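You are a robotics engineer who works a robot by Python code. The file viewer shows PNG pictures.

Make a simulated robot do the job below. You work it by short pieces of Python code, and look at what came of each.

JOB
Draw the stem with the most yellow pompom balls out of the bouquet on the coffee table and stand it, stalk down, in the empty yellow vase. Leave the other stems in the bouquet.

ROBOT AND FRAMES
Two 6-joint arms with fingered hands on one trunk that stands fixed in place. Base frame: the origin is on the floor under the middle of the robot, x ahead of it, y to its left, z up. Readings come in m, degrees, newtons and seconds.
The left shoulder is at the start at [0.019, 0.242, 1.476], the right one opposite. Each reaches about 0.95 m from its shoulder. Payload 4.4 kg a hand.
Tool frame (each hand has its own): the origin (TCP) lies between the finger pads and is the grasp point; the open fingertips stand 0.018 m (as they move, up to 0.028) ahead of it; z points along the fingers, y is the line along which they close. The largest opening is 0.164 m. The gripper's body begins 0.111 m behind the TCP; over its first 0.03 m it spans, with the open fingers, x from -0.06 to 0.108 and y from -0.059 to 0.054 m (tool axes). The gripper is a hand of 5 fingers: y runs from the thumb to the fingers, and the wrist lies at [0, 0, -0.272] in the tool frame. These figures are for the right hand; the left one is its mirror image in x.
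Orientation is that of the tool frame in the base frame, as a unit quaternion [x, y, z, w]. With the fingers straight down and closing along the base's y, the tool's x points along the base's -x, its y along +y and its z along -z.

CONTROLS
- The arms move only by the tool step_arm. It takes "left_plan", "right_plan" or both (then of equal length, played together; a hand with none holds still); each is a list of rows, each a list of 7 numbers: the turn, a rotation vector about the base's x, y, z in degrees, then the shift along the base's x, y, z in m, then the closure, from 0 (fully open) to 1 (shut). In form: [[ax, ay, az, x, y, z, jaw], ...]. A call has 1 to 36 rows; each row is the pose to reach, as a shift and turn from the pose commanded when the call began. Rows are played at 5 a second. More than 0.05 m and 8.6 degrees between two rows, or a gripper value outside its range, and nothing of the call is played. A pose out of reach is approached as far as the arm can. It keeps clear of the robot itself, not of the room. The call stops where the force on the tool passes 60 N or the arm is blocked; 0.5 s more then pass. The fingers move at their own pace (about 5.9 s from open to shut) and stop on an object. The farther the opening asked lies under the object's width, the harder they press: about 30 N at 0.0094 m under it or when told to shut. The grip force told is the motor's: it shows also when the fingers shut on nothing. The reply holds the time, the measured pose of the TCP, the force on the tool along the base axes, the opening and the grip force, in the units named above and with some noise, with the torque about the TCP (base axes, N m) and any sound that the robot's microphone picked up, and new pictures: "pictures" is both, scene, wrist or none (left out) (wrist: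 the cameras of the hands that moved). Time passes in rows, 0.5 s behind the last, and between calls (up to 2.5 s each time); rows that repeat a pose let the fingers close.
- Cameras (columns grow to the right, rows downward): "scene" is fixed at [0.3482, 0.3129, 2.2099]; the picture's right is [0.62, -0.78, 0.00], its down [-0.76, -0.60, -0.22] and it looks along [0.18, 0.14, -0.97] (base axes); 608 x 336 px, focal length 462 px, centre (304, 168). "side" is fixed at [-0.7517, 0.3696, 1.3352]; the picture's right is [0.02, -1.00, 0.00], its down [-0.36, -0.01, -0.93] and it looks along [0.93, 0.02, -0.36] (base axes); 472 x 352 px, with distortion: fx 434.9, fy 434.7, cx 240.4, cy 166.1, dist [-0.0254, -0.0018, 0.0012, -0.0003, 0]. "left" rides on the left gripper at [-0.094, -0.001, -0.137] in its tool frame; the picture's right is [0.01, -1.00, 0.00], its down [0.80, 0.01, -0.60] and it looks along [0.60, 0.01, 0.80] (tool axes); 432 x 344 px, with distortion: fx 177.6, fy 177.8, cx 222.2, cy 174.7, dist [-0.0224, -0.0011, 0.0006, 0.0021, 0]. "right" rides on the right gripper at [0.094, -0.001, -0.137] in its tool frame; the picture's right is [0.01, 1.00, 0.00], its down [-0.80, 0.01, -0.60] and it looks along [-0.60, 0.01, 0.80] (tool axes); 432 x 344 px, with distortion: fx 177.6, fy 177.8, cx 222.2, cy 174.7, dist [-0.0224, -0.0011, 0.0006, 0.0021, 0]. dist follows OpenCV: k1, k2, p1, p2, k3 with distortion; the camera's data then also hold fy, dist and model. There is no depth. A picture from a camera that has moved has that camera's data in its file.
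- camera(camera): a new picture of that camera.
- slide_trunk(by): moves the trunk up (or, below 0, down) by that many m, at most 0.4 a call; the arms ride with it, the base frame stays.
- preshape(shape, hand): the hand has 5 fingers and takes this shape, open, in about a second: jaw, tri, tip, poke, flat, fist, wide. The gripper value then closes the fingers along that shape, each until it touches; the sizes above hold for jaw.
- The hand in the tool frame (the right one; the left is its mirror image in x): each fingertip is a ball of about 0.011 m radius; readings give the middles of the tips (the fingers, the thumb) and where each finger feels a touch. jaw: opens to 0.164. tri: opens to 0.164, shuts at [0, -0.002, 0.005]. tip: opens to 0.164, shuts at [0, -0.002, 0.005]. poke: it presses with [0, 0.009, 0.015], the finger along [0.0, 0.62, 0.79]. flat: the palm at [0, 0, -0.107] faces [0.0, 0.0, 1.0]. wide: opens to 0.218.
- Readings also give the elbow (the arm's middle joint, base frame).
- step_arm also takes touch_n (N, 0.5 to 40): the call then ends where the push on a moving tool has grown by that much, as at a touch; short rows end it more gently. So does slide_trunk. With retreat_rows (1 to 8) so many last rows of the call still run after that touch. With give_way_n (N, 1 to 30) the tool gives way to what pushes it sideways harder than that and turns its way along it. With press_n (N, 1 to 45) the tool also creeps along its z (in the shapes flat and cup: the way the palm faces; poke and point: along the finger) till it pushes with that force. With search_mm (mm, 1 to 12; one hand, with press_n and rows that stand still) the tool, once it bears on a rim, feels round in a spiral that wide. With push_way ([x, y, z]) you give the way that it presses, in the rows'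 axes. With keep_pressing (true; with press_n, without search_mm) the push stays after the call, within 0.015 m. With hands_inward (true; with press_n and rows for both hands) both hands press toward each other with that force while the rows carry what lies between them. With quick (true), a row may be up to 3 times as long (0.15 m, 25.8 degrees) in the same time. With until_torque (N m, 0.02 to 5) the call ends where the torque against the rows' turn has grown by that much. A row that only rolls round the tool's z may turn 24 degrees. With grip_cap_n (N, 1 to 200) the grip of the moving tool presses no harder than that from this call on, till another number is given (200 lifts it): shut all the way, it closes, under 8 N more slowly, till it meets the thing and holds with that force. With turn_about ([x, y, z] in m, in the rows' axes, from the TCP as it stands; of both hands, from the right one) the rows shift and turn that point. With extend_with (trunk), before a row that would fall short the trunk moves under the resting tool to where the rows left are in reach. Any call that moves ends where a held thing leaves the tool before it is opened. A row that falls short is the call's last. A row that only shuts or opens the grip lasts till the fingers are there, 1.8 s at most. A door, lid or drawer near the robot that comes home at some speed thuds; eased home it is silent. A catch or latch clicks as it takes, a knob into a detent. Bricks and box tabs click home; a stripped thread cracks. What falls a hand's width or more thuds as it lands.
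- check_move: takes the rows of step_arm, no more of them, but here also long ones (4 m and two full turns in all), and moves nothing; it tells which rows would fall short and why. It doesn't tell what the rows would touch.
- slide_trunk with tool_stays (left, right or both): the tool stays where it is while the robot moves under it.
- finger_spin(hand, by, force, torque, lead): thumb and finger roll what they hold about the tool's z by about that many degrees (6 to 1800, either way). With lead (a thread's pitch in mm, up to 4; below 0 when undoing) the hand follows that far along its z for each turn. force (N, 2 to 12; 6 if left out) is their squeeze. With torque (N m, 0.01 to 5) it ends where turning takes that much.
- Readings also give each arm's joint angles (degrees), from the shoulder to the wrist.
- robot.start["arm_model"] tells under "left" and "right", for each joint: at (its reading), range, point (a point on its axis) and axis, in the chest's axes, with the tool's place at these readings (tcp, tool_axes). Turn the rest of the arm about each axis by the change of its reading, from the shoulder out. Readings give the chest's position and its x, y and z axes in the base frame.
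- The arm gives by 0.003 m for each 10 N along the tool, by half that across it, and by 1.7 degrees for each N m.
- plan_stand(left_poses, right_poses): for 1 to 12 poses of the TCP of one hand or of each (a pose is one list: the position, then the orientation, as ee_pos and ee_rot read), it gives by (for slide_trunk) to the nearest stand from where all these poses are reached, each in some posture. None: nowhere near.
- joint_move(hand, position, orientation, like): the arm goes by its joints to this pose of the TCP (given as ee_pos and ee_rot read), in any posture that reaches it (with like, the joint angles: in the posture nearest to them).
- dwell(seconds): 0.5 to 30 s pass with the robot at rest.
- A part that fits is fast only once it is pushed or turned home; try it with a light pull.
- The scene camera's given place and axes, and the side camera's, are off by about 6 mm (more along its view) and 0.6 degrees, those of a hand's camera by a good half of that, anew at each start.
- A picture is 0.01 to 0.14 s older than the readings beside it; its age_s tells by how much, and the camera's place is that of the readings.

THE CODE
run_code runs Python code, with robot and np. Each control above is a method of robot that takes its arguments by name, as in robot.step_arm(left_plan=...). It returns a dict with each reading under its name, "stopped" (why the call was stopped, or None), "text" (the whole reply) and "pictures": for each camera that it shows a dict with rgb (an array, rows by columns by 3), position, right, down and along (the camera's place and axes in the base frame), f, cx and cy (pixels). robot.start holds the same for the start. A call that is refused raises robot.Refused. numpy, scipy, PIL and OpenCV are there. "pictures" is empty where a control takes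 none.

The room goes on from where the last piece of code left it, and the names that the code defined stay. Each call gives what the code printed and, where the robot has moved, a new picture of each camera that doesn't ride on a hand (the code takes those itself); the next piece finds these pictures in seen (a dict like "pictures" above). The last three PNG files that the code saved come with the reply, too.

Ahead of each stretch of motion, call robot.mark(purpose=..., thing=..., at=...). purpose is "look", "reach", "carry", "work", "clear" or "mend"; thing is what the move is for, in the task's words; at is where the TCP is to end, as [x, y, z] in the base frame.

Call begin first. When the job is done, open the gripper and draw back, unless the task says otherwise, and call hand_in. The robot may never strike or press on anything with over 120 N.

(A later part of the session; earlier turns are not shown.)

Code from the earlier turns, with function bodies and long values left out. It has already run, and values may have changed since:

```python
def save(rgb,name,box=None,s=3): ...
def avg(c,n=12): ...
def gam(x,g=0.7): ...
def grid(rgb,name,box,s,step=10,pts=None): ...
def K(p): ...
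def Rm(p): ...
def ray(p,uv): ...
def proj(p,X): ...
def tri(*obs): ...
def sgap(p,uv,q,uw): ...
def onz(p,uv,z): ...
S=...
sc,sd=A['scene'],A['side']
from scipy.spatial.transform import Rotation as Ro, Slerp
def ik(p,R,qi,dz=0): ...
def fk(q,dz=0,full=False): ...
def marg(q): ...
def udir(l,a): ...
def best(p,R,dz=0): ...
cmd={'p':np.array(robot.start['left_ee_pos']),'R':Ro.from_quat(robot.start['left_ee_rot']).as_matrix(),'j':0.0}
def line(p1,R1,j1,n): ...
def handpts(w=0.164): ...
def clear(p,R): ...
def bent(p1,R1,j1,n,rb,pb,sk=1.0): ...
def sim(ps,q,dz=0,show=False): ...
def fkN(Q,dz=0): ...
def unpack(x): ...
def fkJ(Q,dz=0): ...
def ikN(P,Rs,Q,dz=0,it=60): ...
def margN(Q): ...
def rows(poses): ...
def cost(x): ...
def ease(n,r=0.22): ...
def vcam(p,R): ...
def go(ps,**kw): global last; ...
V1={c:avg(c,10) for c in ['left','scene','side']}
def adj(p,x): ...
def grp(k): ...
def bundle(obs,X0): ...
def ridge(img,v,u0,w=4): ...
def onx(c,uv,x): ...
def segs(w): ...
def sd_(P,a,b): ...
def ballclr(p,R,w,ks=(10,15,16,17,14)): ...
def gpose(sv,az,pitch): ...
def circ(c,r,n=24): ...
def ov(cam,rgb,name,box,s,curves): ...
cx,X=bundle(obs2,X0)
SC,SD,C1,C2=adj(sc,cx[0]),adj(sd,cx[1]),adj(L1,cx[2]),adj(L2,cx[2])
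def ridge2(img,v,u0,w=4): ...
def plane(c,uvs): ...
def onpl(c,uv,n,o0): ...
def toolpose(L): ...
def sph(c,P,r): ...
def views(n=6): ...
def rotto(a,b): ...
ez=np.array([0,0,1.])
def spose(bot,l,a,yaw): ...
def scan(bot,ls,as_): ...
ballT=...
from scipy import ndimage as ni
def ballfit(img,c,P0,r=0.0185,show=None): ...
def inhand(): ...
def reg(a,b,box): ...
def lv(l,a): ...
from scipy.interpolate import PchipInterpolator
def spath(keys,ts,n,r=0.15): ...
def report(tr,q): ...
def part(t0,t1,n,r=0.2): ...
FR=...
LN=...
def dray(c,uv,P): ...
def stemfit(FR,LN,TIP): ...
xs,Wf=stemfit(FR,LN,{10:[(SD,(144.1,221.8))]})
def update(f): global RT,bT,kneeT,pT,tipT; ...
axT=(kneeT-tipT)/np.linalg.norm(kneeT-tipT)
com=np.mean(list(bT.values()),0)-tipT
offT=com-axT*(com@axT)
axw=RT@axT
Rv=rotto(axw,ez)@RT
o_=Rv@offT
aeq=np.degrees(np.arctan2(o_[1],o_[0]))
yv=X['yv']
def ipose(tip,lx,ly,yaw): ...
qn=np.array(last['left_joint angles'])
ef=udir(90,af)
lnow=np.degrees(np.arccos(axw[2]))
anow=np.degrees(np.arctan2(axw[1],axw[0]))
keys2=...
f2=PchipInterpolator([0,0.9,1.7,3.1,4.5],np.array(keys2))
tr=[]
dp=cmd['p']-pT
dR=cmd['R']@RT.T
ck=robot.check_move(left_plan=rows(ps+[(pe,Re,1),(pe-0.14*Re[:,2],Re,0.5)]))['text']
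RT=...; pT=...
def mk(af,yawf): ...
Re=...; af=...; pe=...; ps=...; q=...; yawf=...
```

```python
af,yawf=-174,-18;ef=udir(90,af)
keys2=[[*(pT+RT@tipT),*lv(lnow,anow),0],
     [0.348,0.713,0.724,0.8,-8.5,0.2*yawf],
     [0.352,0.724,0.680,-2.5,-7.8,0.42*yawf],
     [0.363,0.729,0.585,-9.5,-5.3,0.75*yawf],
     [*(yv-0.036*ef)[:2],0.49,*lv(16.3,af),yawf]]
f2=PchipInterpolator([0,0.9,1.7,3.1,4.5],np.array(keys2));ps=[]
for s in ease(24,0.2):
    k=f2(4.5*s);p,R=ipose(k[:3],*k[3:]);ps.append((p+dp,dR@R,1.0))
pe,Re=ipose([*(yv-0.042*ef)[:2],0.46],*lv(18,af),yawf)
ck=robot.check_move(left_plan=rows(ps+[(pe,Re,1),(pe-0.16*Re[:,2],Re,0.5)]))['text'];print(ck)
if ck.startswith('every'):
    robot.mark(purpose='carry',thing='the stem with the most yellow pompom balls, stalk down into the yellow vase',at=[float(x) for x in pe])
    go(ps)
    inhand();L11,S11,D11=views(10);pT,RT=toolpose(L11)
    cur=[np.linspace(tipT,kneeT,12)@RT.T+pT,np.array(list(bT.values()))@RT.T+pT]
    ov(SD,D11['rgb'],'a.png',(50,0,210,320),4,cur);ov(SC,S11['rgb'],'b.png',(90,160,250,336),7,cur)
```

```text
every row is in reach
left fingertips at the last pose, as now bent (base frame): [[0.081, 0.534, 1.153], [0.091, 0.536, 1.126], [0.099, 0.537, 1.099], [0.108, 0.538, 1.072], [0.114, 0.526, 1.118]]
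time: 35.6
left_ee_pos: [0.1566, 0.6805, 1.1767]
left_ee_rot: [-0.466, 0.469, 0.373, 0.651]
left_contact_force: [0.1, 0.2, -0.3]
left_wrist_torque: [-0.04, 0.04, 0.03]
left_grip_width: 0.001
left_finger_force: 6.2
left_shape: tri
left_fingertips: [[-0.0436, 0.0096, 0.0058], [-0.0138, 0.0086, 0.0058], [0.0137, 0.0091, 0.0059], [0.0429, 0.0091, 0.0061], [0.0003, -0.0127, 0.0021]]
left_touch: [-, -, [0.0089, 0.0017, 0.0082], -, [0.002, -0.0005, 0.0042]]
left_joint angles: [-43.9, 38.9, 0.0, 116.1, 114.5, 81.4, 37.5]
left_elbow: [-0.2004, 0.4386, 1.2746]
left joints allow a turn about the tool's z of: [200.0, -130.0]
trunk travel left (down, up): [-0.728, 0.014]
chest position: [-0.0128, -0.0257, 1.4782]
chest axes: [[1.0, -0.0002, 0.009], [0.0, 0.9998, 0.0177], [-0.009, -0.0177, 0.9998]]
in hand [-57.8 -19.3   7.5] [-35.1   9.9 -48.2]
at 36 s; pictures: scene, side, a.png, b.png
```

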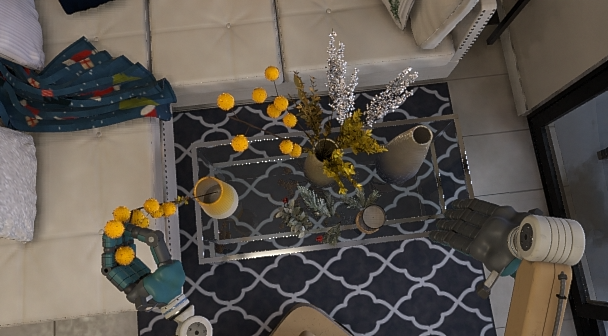

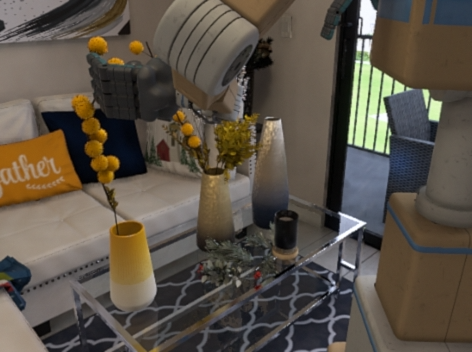

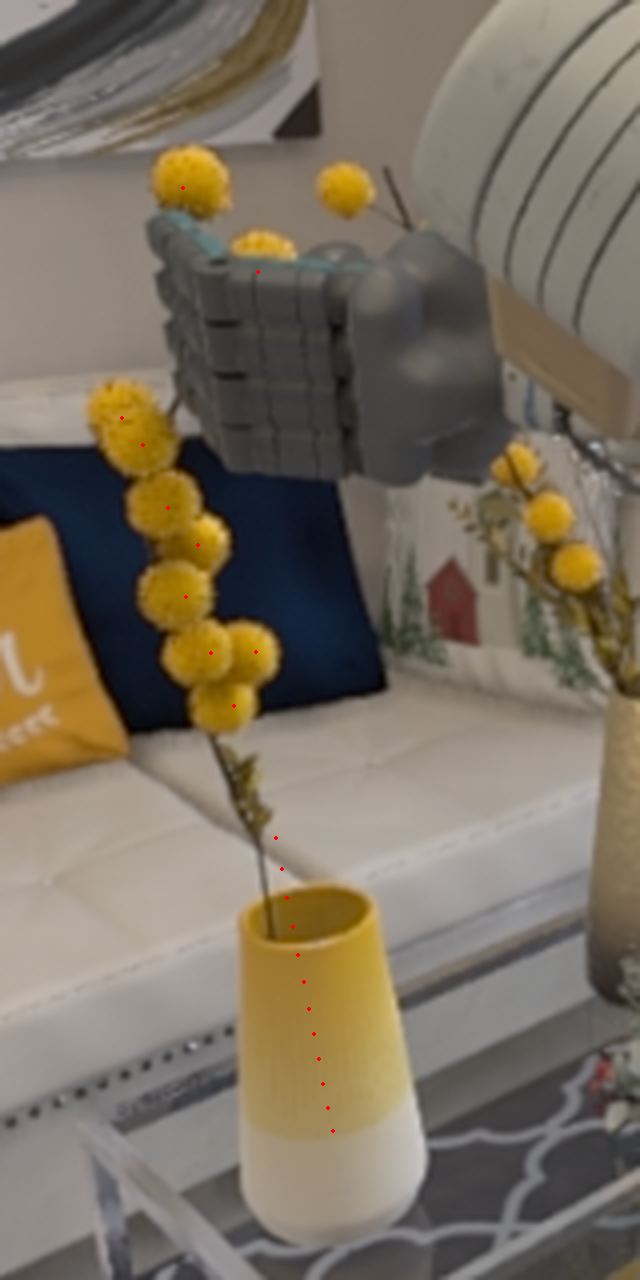

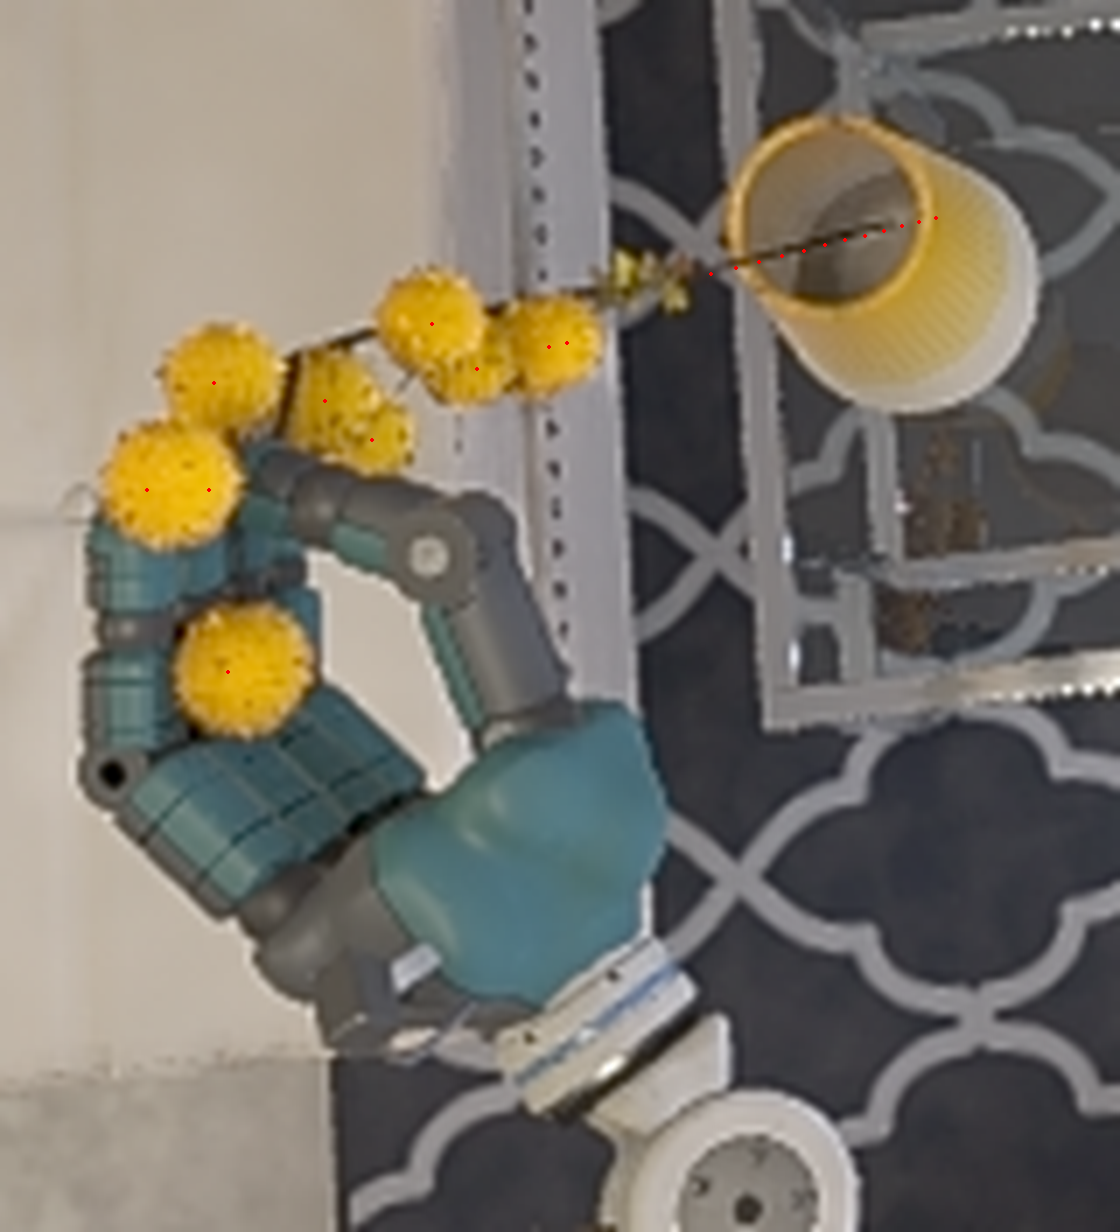

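```python
sdp=lambda x,y:(50+x/4-.5,y/4-.5);scp=lambda x,y:(90+x/7-.5,160+y/7-.5)
FR[11]=(L11,[(SD,k,sdp(*uv)) for k,uv in {16:(191,182),10:(123,414),15:(140,438),14:(164,504),11:(196,545),18:(176,595),13:(197,653),12:(245,653),19:(224,702)}.items()]+[(SC,k,scp(*uv)) for k,uv in {16:(173,485),17:(243,669),10:(223,381),11:(432,321),12:(551,346)}.items()])
LN[11]=[(SD,sdp(262,860)),(SD,sdp(272,935)),(SC,scp(760,258)),(SC,scp(830,240))]
xs,Wf=stemfit(FR,LN,{10:[(SD,(144.1,221.8))]})
update(11);t=pT+RT@tipT;k_=pT+RT@kneeT;a=(k_-t)/np.linalg.norm(k_-t);cr=t+a*(0.705-t[2])/a[2]
print('tip',t,t-yv,'cross',cr-yv,np.linalg.norm((cr-yv)[:2]),a,np.degrees(np.arccos(a[2])),np.degrees(np.arctan2(a[1],a[0])),proj(SC,t))
com=RT@(np.mean(list(bT.values()),0)-tipT);o_=rotto(a,ez)@(com-a*(com@a));print(np.degrees(np.arctan2(o_[1],o_[0])))
ov(SC,S11['rgb'],'a.png',(185,168,245,226),16,[circ([*yv[:2],0.458],0.046),circ(yv,0.04),t[None]])
```

```text
rms 0.9517678681345769
5 [3.508 0.728 0.411] [-1.324  0.492  4.641] knee [0.605 0.494 0.892] tip [0.705 0.489 0.593]
9 [ 1.804 -0.089  0.733] [-1.404 -0.085  4.433] knee [0.597 0.499 1.014] tip [0.669 0.503 0.708]
10 [-0.964  3.899  1.372] [-0.779  1.15   5.383] knee [0.352 0.616 1.048] tip [0.331 0.663 0.737]
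11 [1.47  2.814 3.611] [-1.639 -2.824  4.774] knee [0.287 0.728 0.794] tip [0.364 0.749 0.49 ]
tip [0.364 0.749 0.49 ] [ 0.015  0.029 -0.216] cross [-0.04   0.014 -0.   ] 0.04224982961658112 [-0.245 -0.068  0.967] 14.731016926386518 -164.55628527522265 [[216.567 191.613]]
-178.05186829586208
at 36 s; pictures: a.png
```

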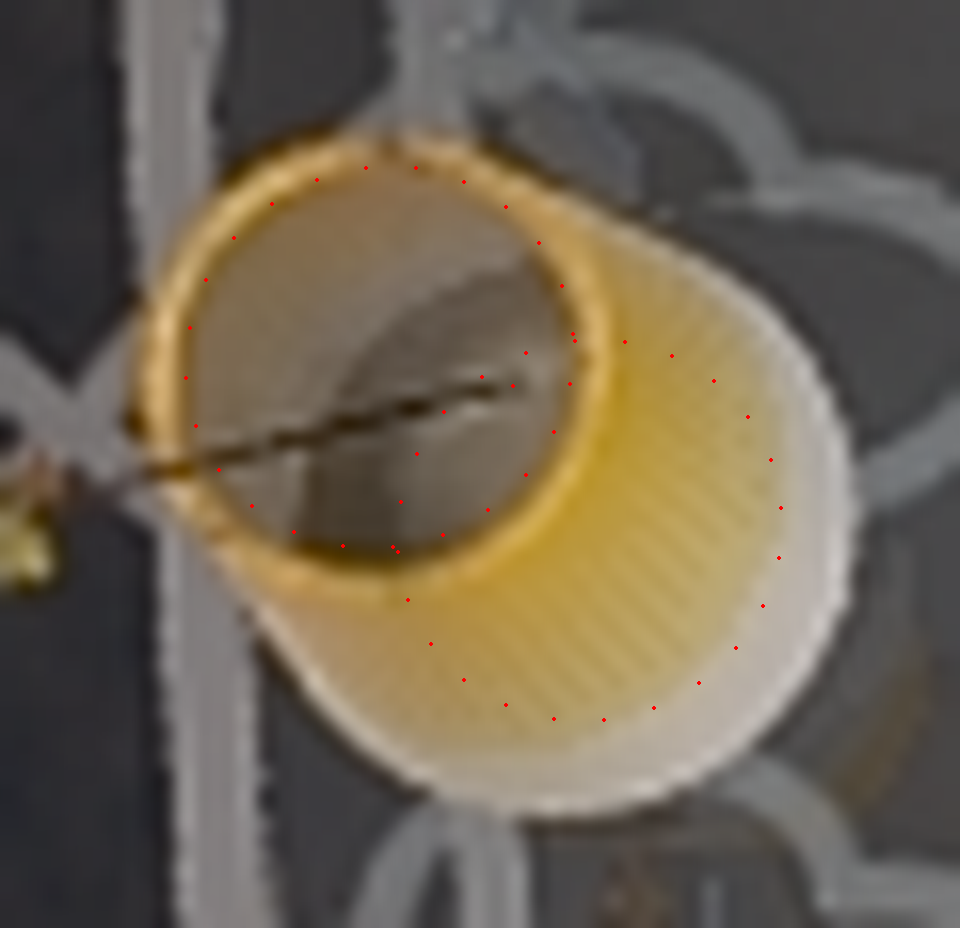

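```python
axT=(kneeT-tipT)/np.linalg.norm(kneeT-tipT);Rv=rotto(RT@axT,ez)@RT
af=-176;ef=udir(90,af);dp=cmd['p']-pT;dR=cmd['R']@RT.T
pe,Re=ipose([*(yv-0.043*ef)[:2],0.457],*lv(18.9,af),0);print(pe,pT,dp)
ps=line(pe+dp,dR@Re,1,10)
ck=robot.check_move(left_plan=rows(ps+[(pe-0.16*Re[:,2],Re,0.5)]))['text'];print(ck)
robot.mark(purpose='carry',thing='the stem with the most yellow pompom balls, stalk down into the yellow vase',at=[float(x) for x in pe])
go(ps,touch_n=2.5);print(last['stopped'])
inhand();L12,S12,D12=views(10);pT,RT=toolpose(L12);print('tip',pT+RT@tipT)
cur=[np.linspace(tipT,kneeT,12)@RT.T+pT,np.array(list(bT.values()))@RT.T+pT]
ov(SD,D12['rgb'],'a.png',(40,0,200,320),4,cur);ov(SC,S12['rgb'],'b.png',(80,160,250,320),7,cur+[circ(yv,0.04)])
```

```text
[0.127 0.688 1.128] [0.155 0.681 1.178] [-0.001 -0.002  0.   ]
every row is in reach
left fingertips at the last pose, as now bent (base frame): [[0.065, 0.544, 1.146], [0.076, 0.544, 1.119], [0.086, 0.544, 1.093], [0.096, 0.545, 1.066], [0.099, 0.534, 1.113]]
time: 38.7
left_ee_pos: [0.1332, 0.6872, 1.1347]
left_ee_rot: [-0.491, 0.451, 0.343, 0.661]
left_contact_force: [0.1, 1.0, -0.9]
left_wrist_torque: [-0.04, 0.0, -0.02]
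left_grip_width: 0.0009
left_finger_force: 6.8
left_shape: tri
left_fingertips: [[-0.0436, 0.0096, 0.0058], [-0.0138, 0.0086, 0.0058], [0.0137, 0.0091, 0.0059], [0.0429, 0.0091, 0.0061], [0.0003, -0.0127, 0.0021]]
left_touch: [-, [-0.014, -0.0004, 0.0098], [0.0093, 0.0026, 0.0095], -, [0.0025, 0.0002, 0.0036]]
left_joint angles: [-44.4, 34.6, 0.0, 109.5, 110.3, 77.1, 48.2]
left_elbow: [-0.2087, 0.4159, 1.2635]
left joints allow a turn about the tool's z of: [220.0, -120.0]
trunk travel left (down, up): [-0.728, 0.014]
chest position: [-0.0126, -0.0256, 1.4782]
chest axes: [[1.0, -0.0002, 0.0089], [0.0, 0.9998, 0.0177], [-0.0089, -0.0177, 0.9998]]
stopped in row 10 (left hand): the force on the tool changed by as much as was asked; the commanded pose now lies on the row's line, as far along as the tool got
stopped in row 10 (left hand): the force on the tool changed by as much as was asked; the commanded pose now lies on the row's line, as far along as the tool got
in hand [-58.8 -19.    7.6] [-36.1   9.7 -48.4]
tip [0.392 0.727 0.461]
at 39 s; pictures: scene, side, a.png, b.png
```

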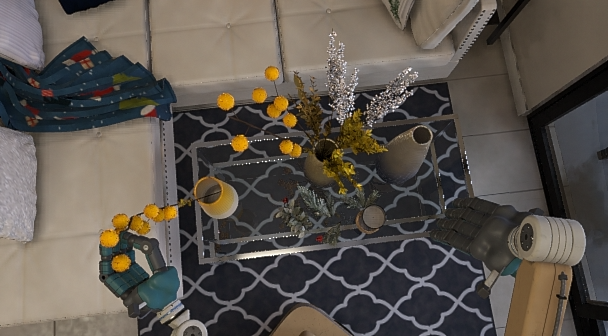

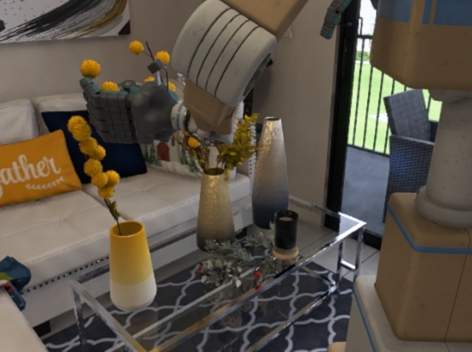

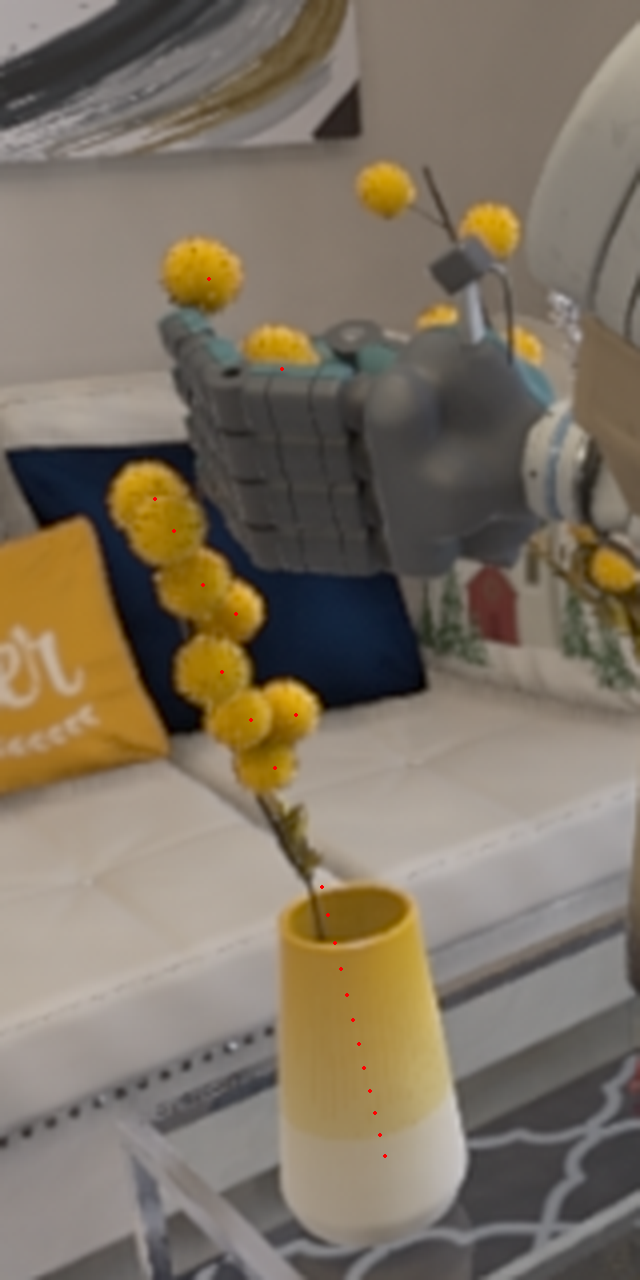

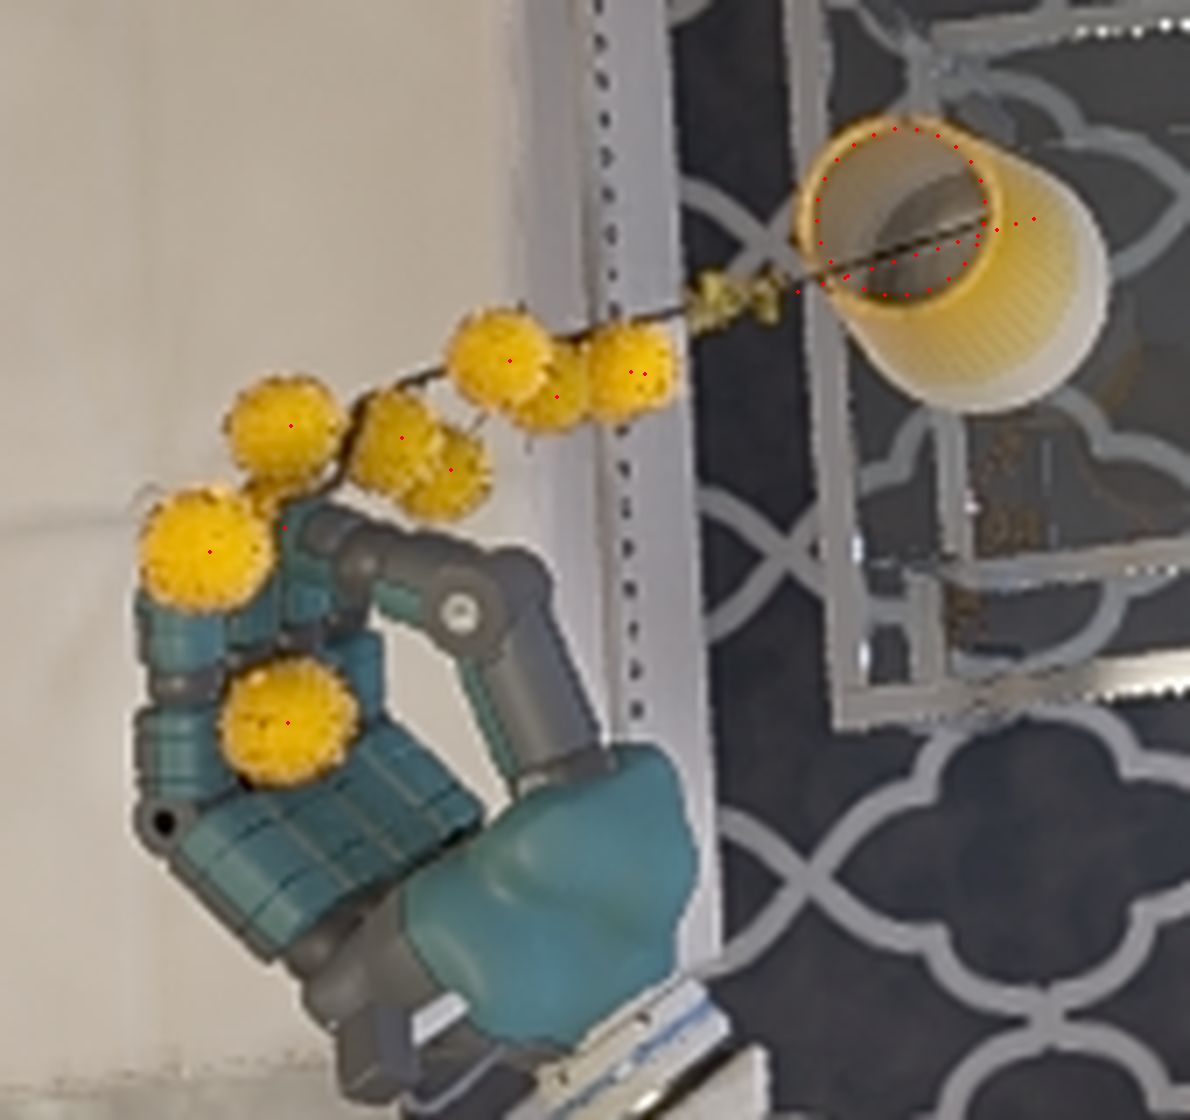

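```python
cmd['p']=pT.copy();cmd['R']=RT.copy()
ww=np.minimum(0.085,0.0056*np.arange(1,17));db=0.022*np.clip((np.arange(1,17)-3)/13,0,1)
P=np.array([bT[k] for k in (10,15,16,17)])
for w,d in zip(ww,db): print(round(w,3),round(d,3),(1000*np.min([sd_(P+[0,0,d],a,b)-r-0.019 for a,b,r in segs(w)],0)).round(0))
robot.mark(purpose='clear',thing='the stem standing in the yellow vase',at=[float(x) for x in pT-0.17*RT[:,2]])
pR,RR_=pT.copy(),RT.copy()
go([(pR-d*RR_[:,2],RR_,1-w/0.164) for w,d in zip(ww,db)])
L13,S13,D13=views(6);pT,RT=toolpose(L13)
cur=[np.linspace(tipT,kneeT,12)@RR_.T+pR,np.array(list(bT.values()))@RR_.T+pR]
ov(SD,D13['rgb'],'a.png',(40,0,200,320),4,cur);ov(SC,S13['rgb'],'b.png',(70,160,250,320),7,cur+[circ(yv,0.04)]);ov(adj(L13,cx[2]),L13['rgb'],'c.png',(0,0,432,344),3,cur)
```

```text
0.006 0.0 [18.  4.  8.  7.]
0.011 0.0 [18.  2. 10.  9.]
0.017 0.0 [19.  1. 13. 10.]
0.022 0.002 [21.  0. 16. 11.]
0.028 0.003 [23. -0. 18. 12.]
0.034 0.005 [25.  0. 21. 13.]
0.039 0.007 [27.  1. 24. 14.]
0.045 0.008 [29.  1. 26. 15.]
0.05 0.01 [32.  3. 27. 16.]
0.056 0.012 [34.  4. 28. 17.]
0.062 0.014 [37.  6. 29. 19.]
0.067 0.015 [40.  8. 31. 20.]
0.073 0.017 [42. 10. 33. 22.]
0.078 0.019 [45. 12. 34. 23.]
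0.084 0.02 [48. 14. 36. 25.]
0.085 0.022 [49. 16. 37. 25.]
time: 44.1
left_ee_pos: [0.1283, 0.6668, 1.1283]
left_ee_rot: [-0.491, 0.451, 0.344, 0.661]
left_contact_force: [0.5, 0.3, -0.5]
left_wrist_torque: [0.01, 0.07, -0.01]
left_grip_width: 0.0838
left_finger_force: 0.0
left_shape: tri
left_fingertips: [[-0.0431, 0.0526, 0.0077], [-0.0144, 0.0534, 0.0076], [0.0136, 0.0531, 0.0072], [0.0431, 0.0529, 0.0073], [0.0004, -0.056, 0.0031]]
left_joint angles: [-44.9, 30.1, 0.0, 110.7, 106.4, 76.1, 46.9]
left_elbow: [-0.2158, 0.3955, 1.2533]
left joints allow a turn about the tool's z of: [210.0, -120.0]
trunk travel left (down, up): [-0.728, 0.014]
chest position: [-0.013, -0.0261, 1.4782]
chest axes: [[1.0, -0.0002, 0.0092], [0.0, 0.9998, 0.018], [-0.0092, -0.018, 0.9998]]
at 44 s; pictures: scene, side, a.png, b.png, c.png
```

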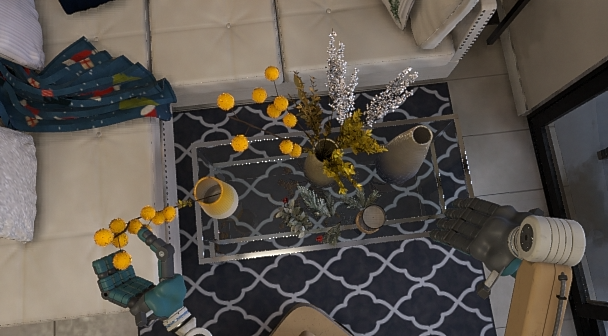

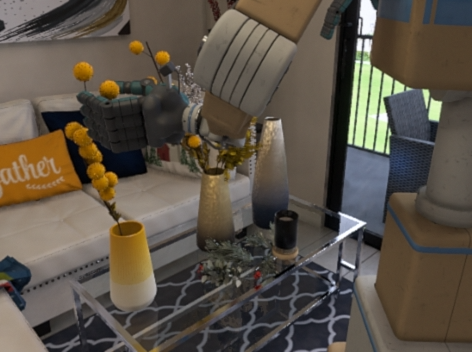

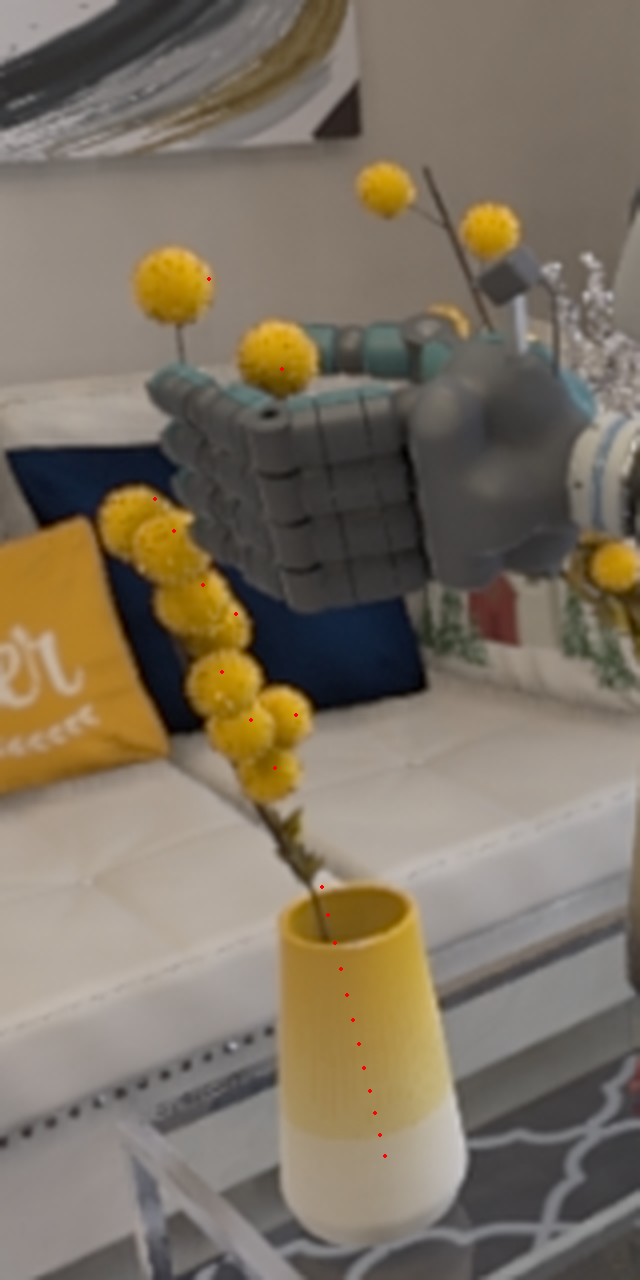

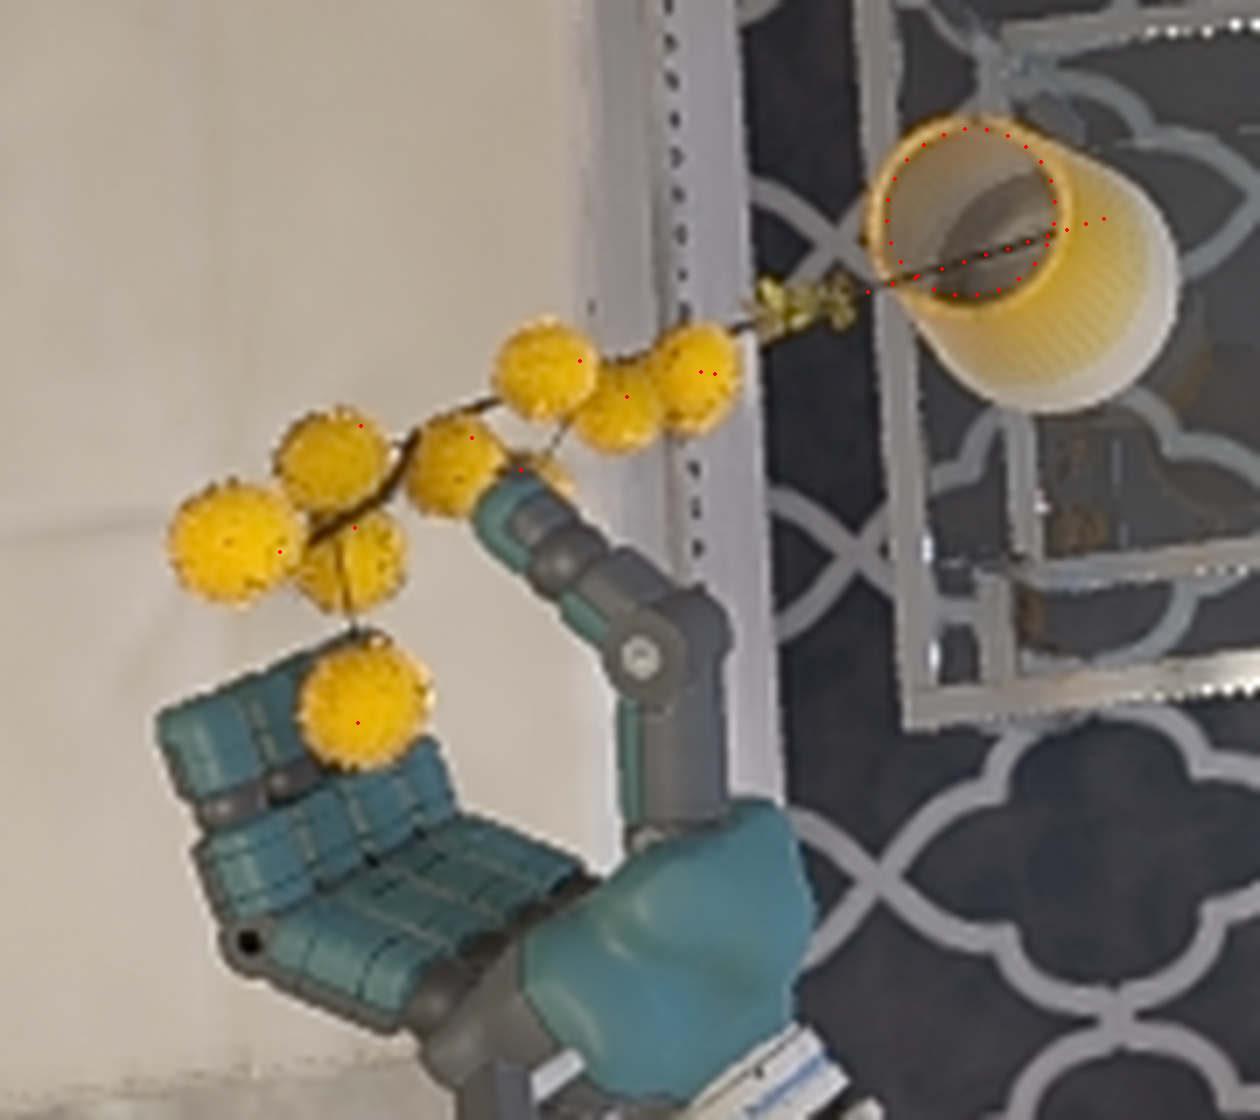

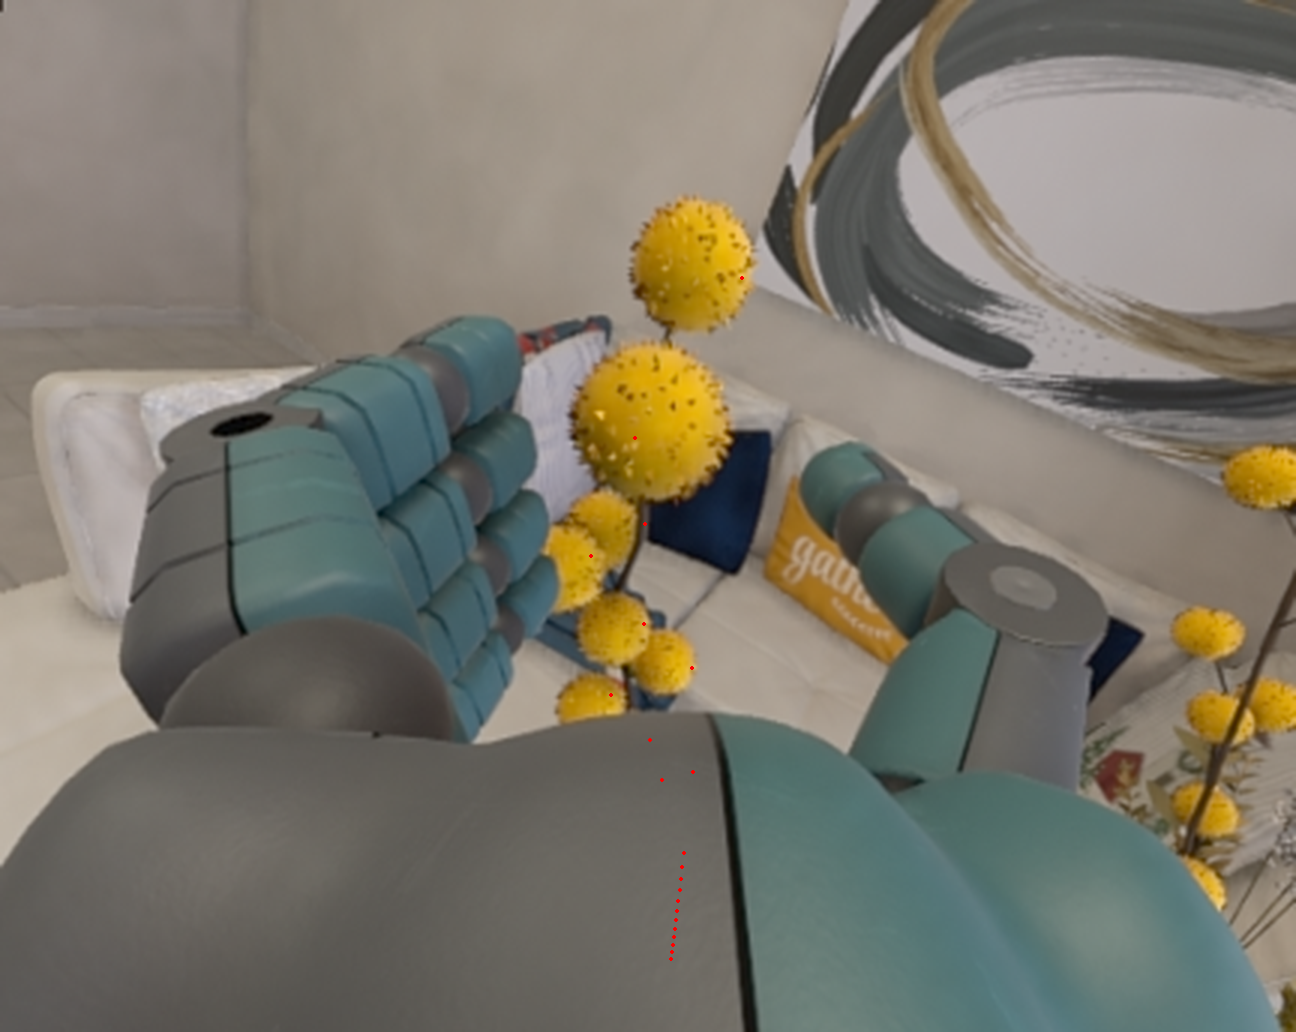

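```python
for dist in (0.15,0.135,0.12):
    ps=line(cmd['p']-dist*RR_[:,2],RR_,0.0,14)
    ck=robot.check_move(left_plan=rows(ps))['text'];print(dist,ck)
    if ck.startswith('every'): break
if ck.startswith('every'):
    robot.mark(purpose='clear',thing='the stem standing in the yellow vase',at=[float(x) for x in ps[-1][0]])
    go(ps)
    L14,S14,D14=views(8)
    save(np.vstack([gam(V1['scene']['rgb'][20:290,70:460]),gam(S14['rgb'][20:290,70:460])]),'a.png',None,3)
    save(gam(D14['rgb']),'b.png',(30,20,330,330),4);save(gam(L14['rgb']),'c.png',None,2.5)
    for nm,box in (('yellow vase',(215,180,245,222)),('bouquet vase',(305,130,342,188)),('stem top',(92,215,140,250)),('B',(245,62,300,128)),('white',(320,28,420,125)),('tall',(375,120,440,185)),('candle',(352,200,390,236))): print(nm,reg(S13 if nm=='stem top' else V1['scene'],S14,box))
    ang=lambda a,b:np.degrees(np.arctan2(b[1]-a[1],b[0]-a[0]))
    def cen(img,uv):
        x,y=int(uv[0]),int(uv[1]);w=img[y-13:y+14,x-13:x+14];m=(w[...,0]-w[...,2])>90;c=ni.center_of_mass(m);return np.array([x-13+c[1],y-13+c[0]])
    a0,b0,a1,b1=cen(sc['rgb'],S[1]),cen(sc['rgb'],S[2]),cen(S14['rgb'],(226,101)),cen(S14['rgb'],(240,143));print(a0,b0,a1,b1,ang(a0,b0),ang(a1,b1))
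```

```text
0.15 every row is in reach
left fingertips at the last pose, as now bent (base frame): [[0.026, 0.543, 1.137], [0.037, 0.543, 1.109], [0.047, 0.543, 1.083], [0.057, 0.543, 1.056], [0.138, 0.508, 1.133]]
time: 47.4
left_ee_pos: [0.0875, 0.5208, 1.1125]
left_ee_rot: [-0.493, 0.453, 0.34, 0.66]
left_contact_force: [0.7, -0.4, -0.2]
left_wrist_torque: [-0.01, 0.01, 0.0]
left_grip_width: 0.1641
left_finger_force: 0.0
left_shape: tri
left_fingertips: [[-0.0435, 0.0927, 0.007], [-0.0142, 0.0932, 0.007], [0.0139, 0.0932, 0.0071], [0.0428, 0.0938, 0.0071], [0.0001, -0.0963, 0.003]]
left_joint angles: [-53.6, -3.1, 0.0, 116.8, 75.4, 61.8, 49.9]
left_elbow: [-0.2482, 0.1903, 1.2362]
left joints allow a turn about the tool's z of: [220.0, -120.0]
trunk travel left (down, up): [-0.728, 0.014]
chest position: [-0.0141, -0.0281, 1.4777]
chest axes: [[1.0, -0.0002, 0.0095], [0.0, 0.9998, 0.0195], [-0.0095, -0.0195, 0.9998]]
yellow vase [0.02 0.03]
bouquet vase [ 0.09 -0.08]
stem top [ 0.03 -0.01]
B [-0.01 -0.02]
white [-0.1  -0.19]
tall [ 0.01 -0.04]
candle [-0.  0.]
[229.936  98.418] [237.194 142.041] [225.289 101.164] [239.553 142.899] 80.5547568845053 71.13035103563246
at 47 s; pictures: scene, side, a.png, b.png, c.png
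```

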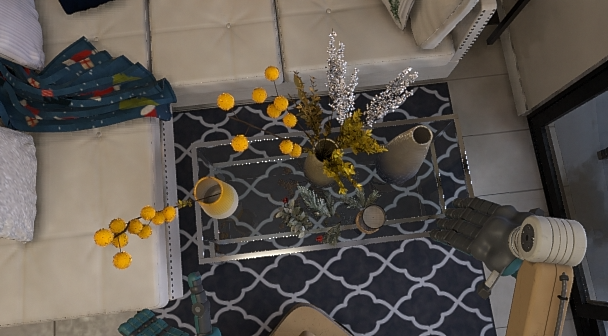

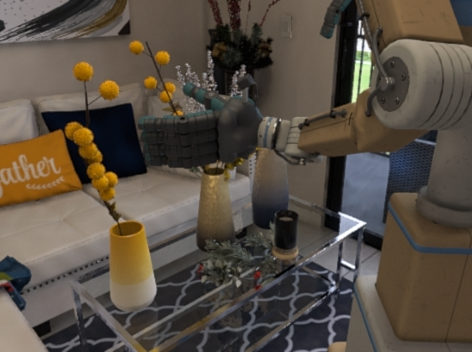

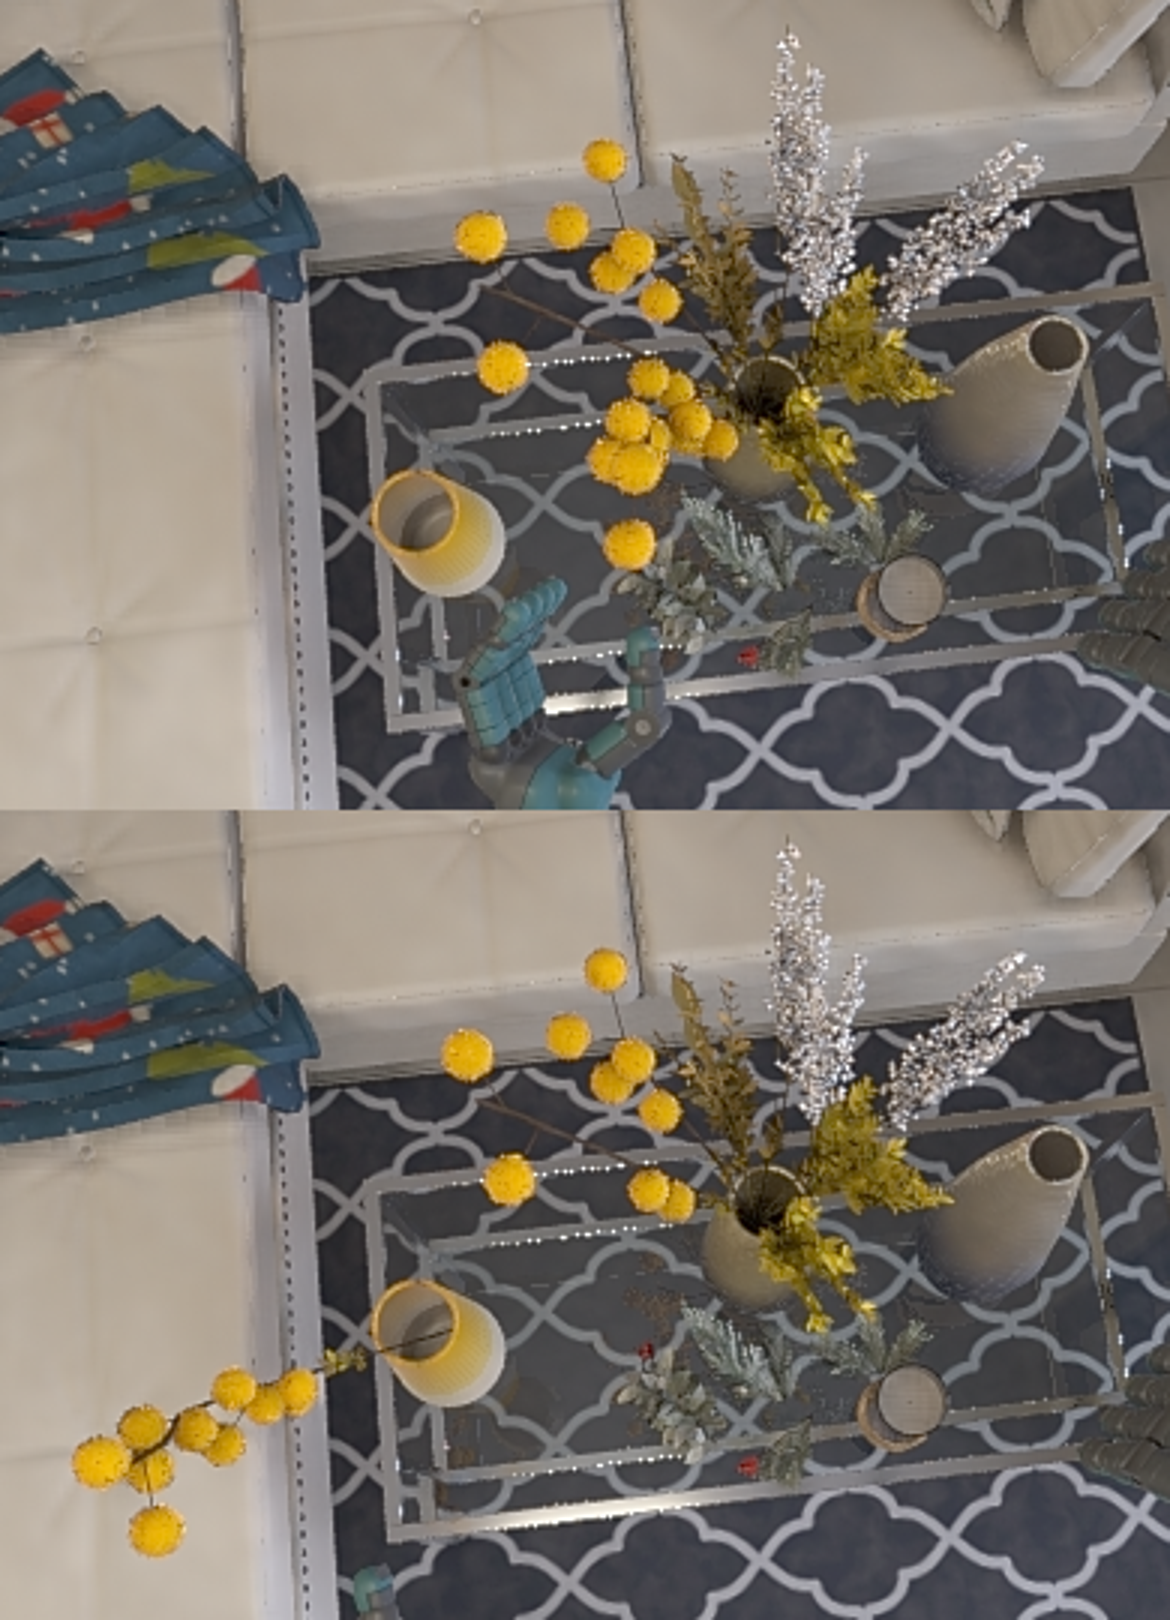

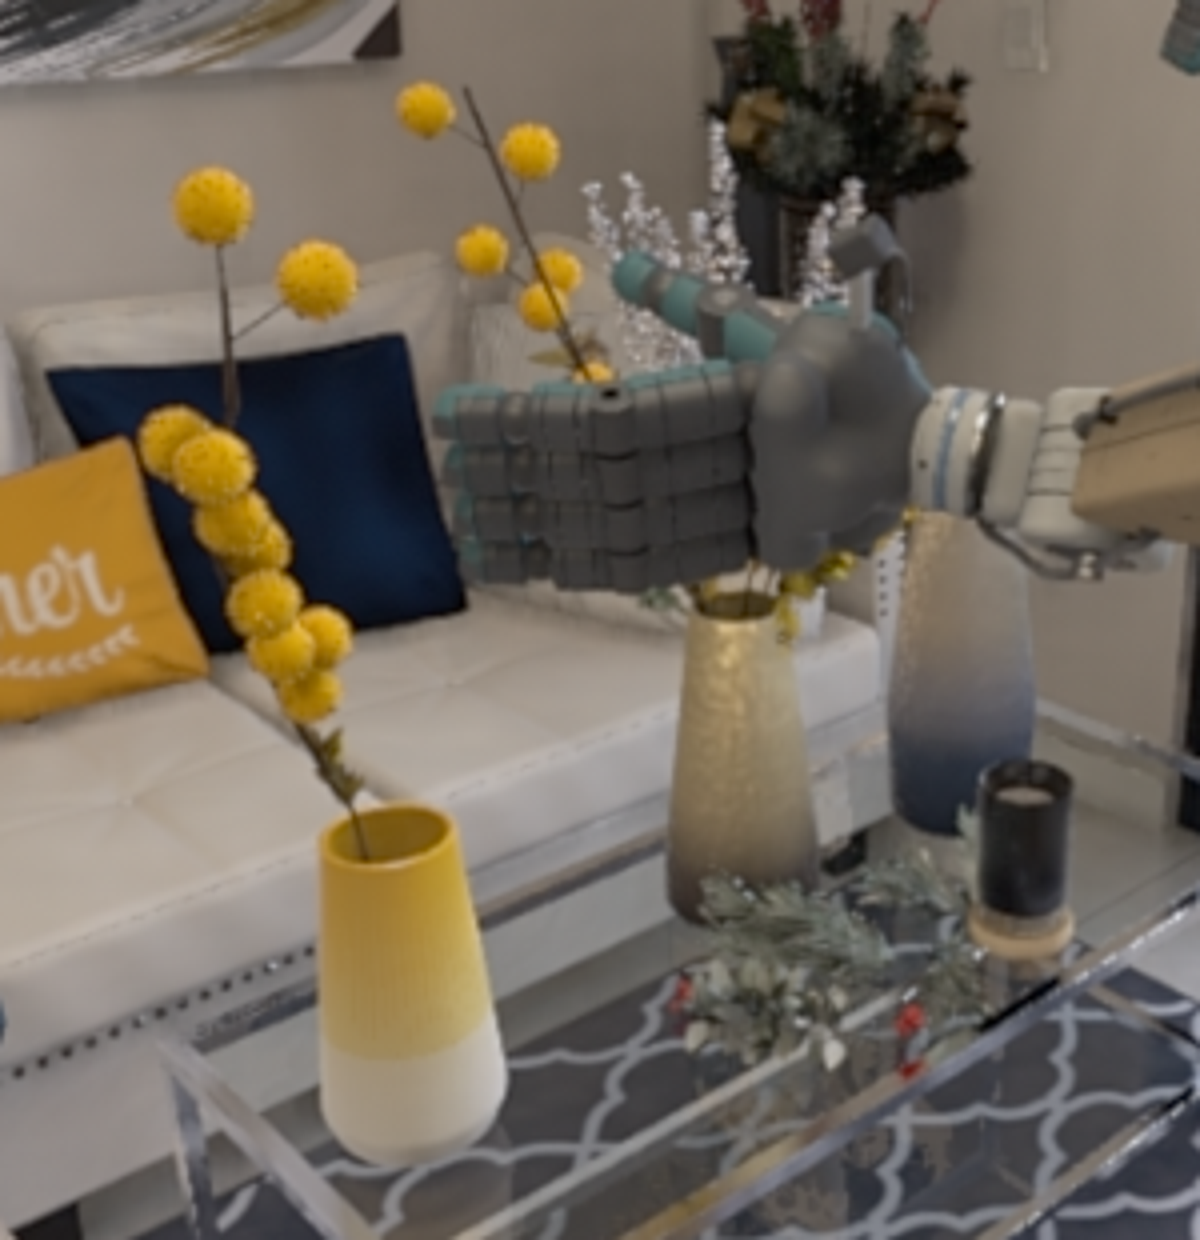

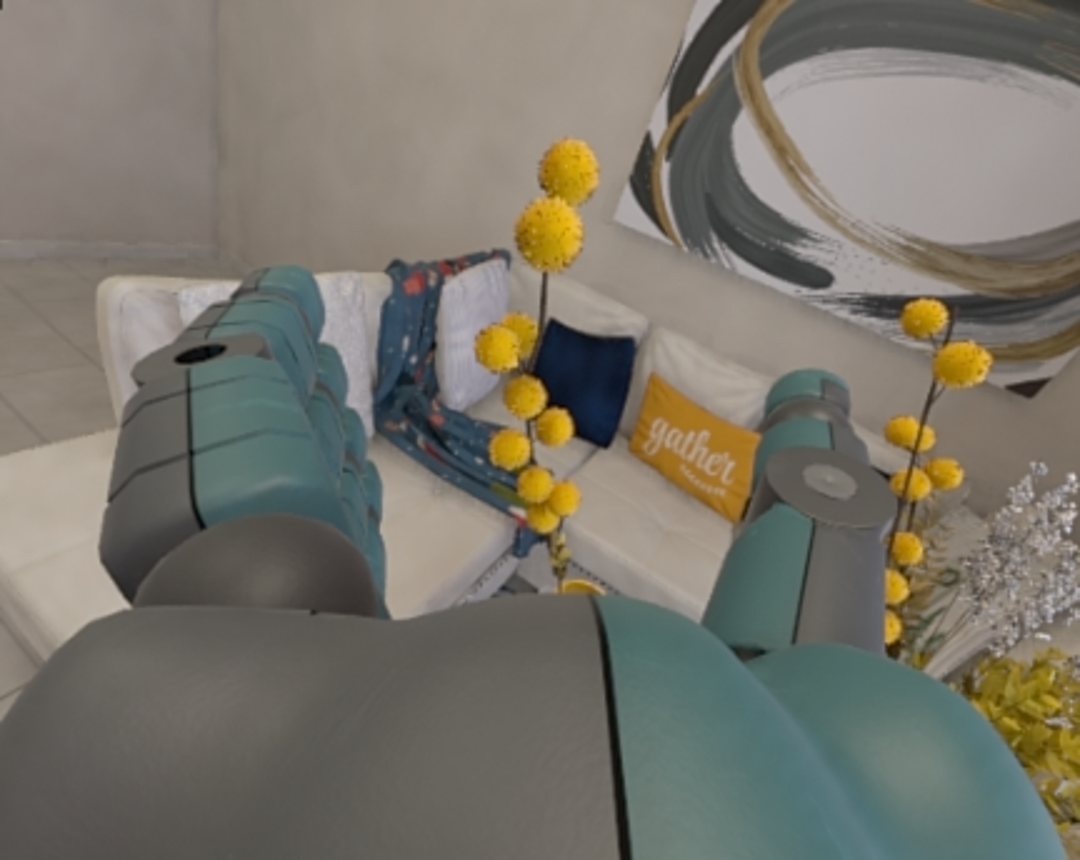

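Request:
hand_in()

```text
Handed in.
```

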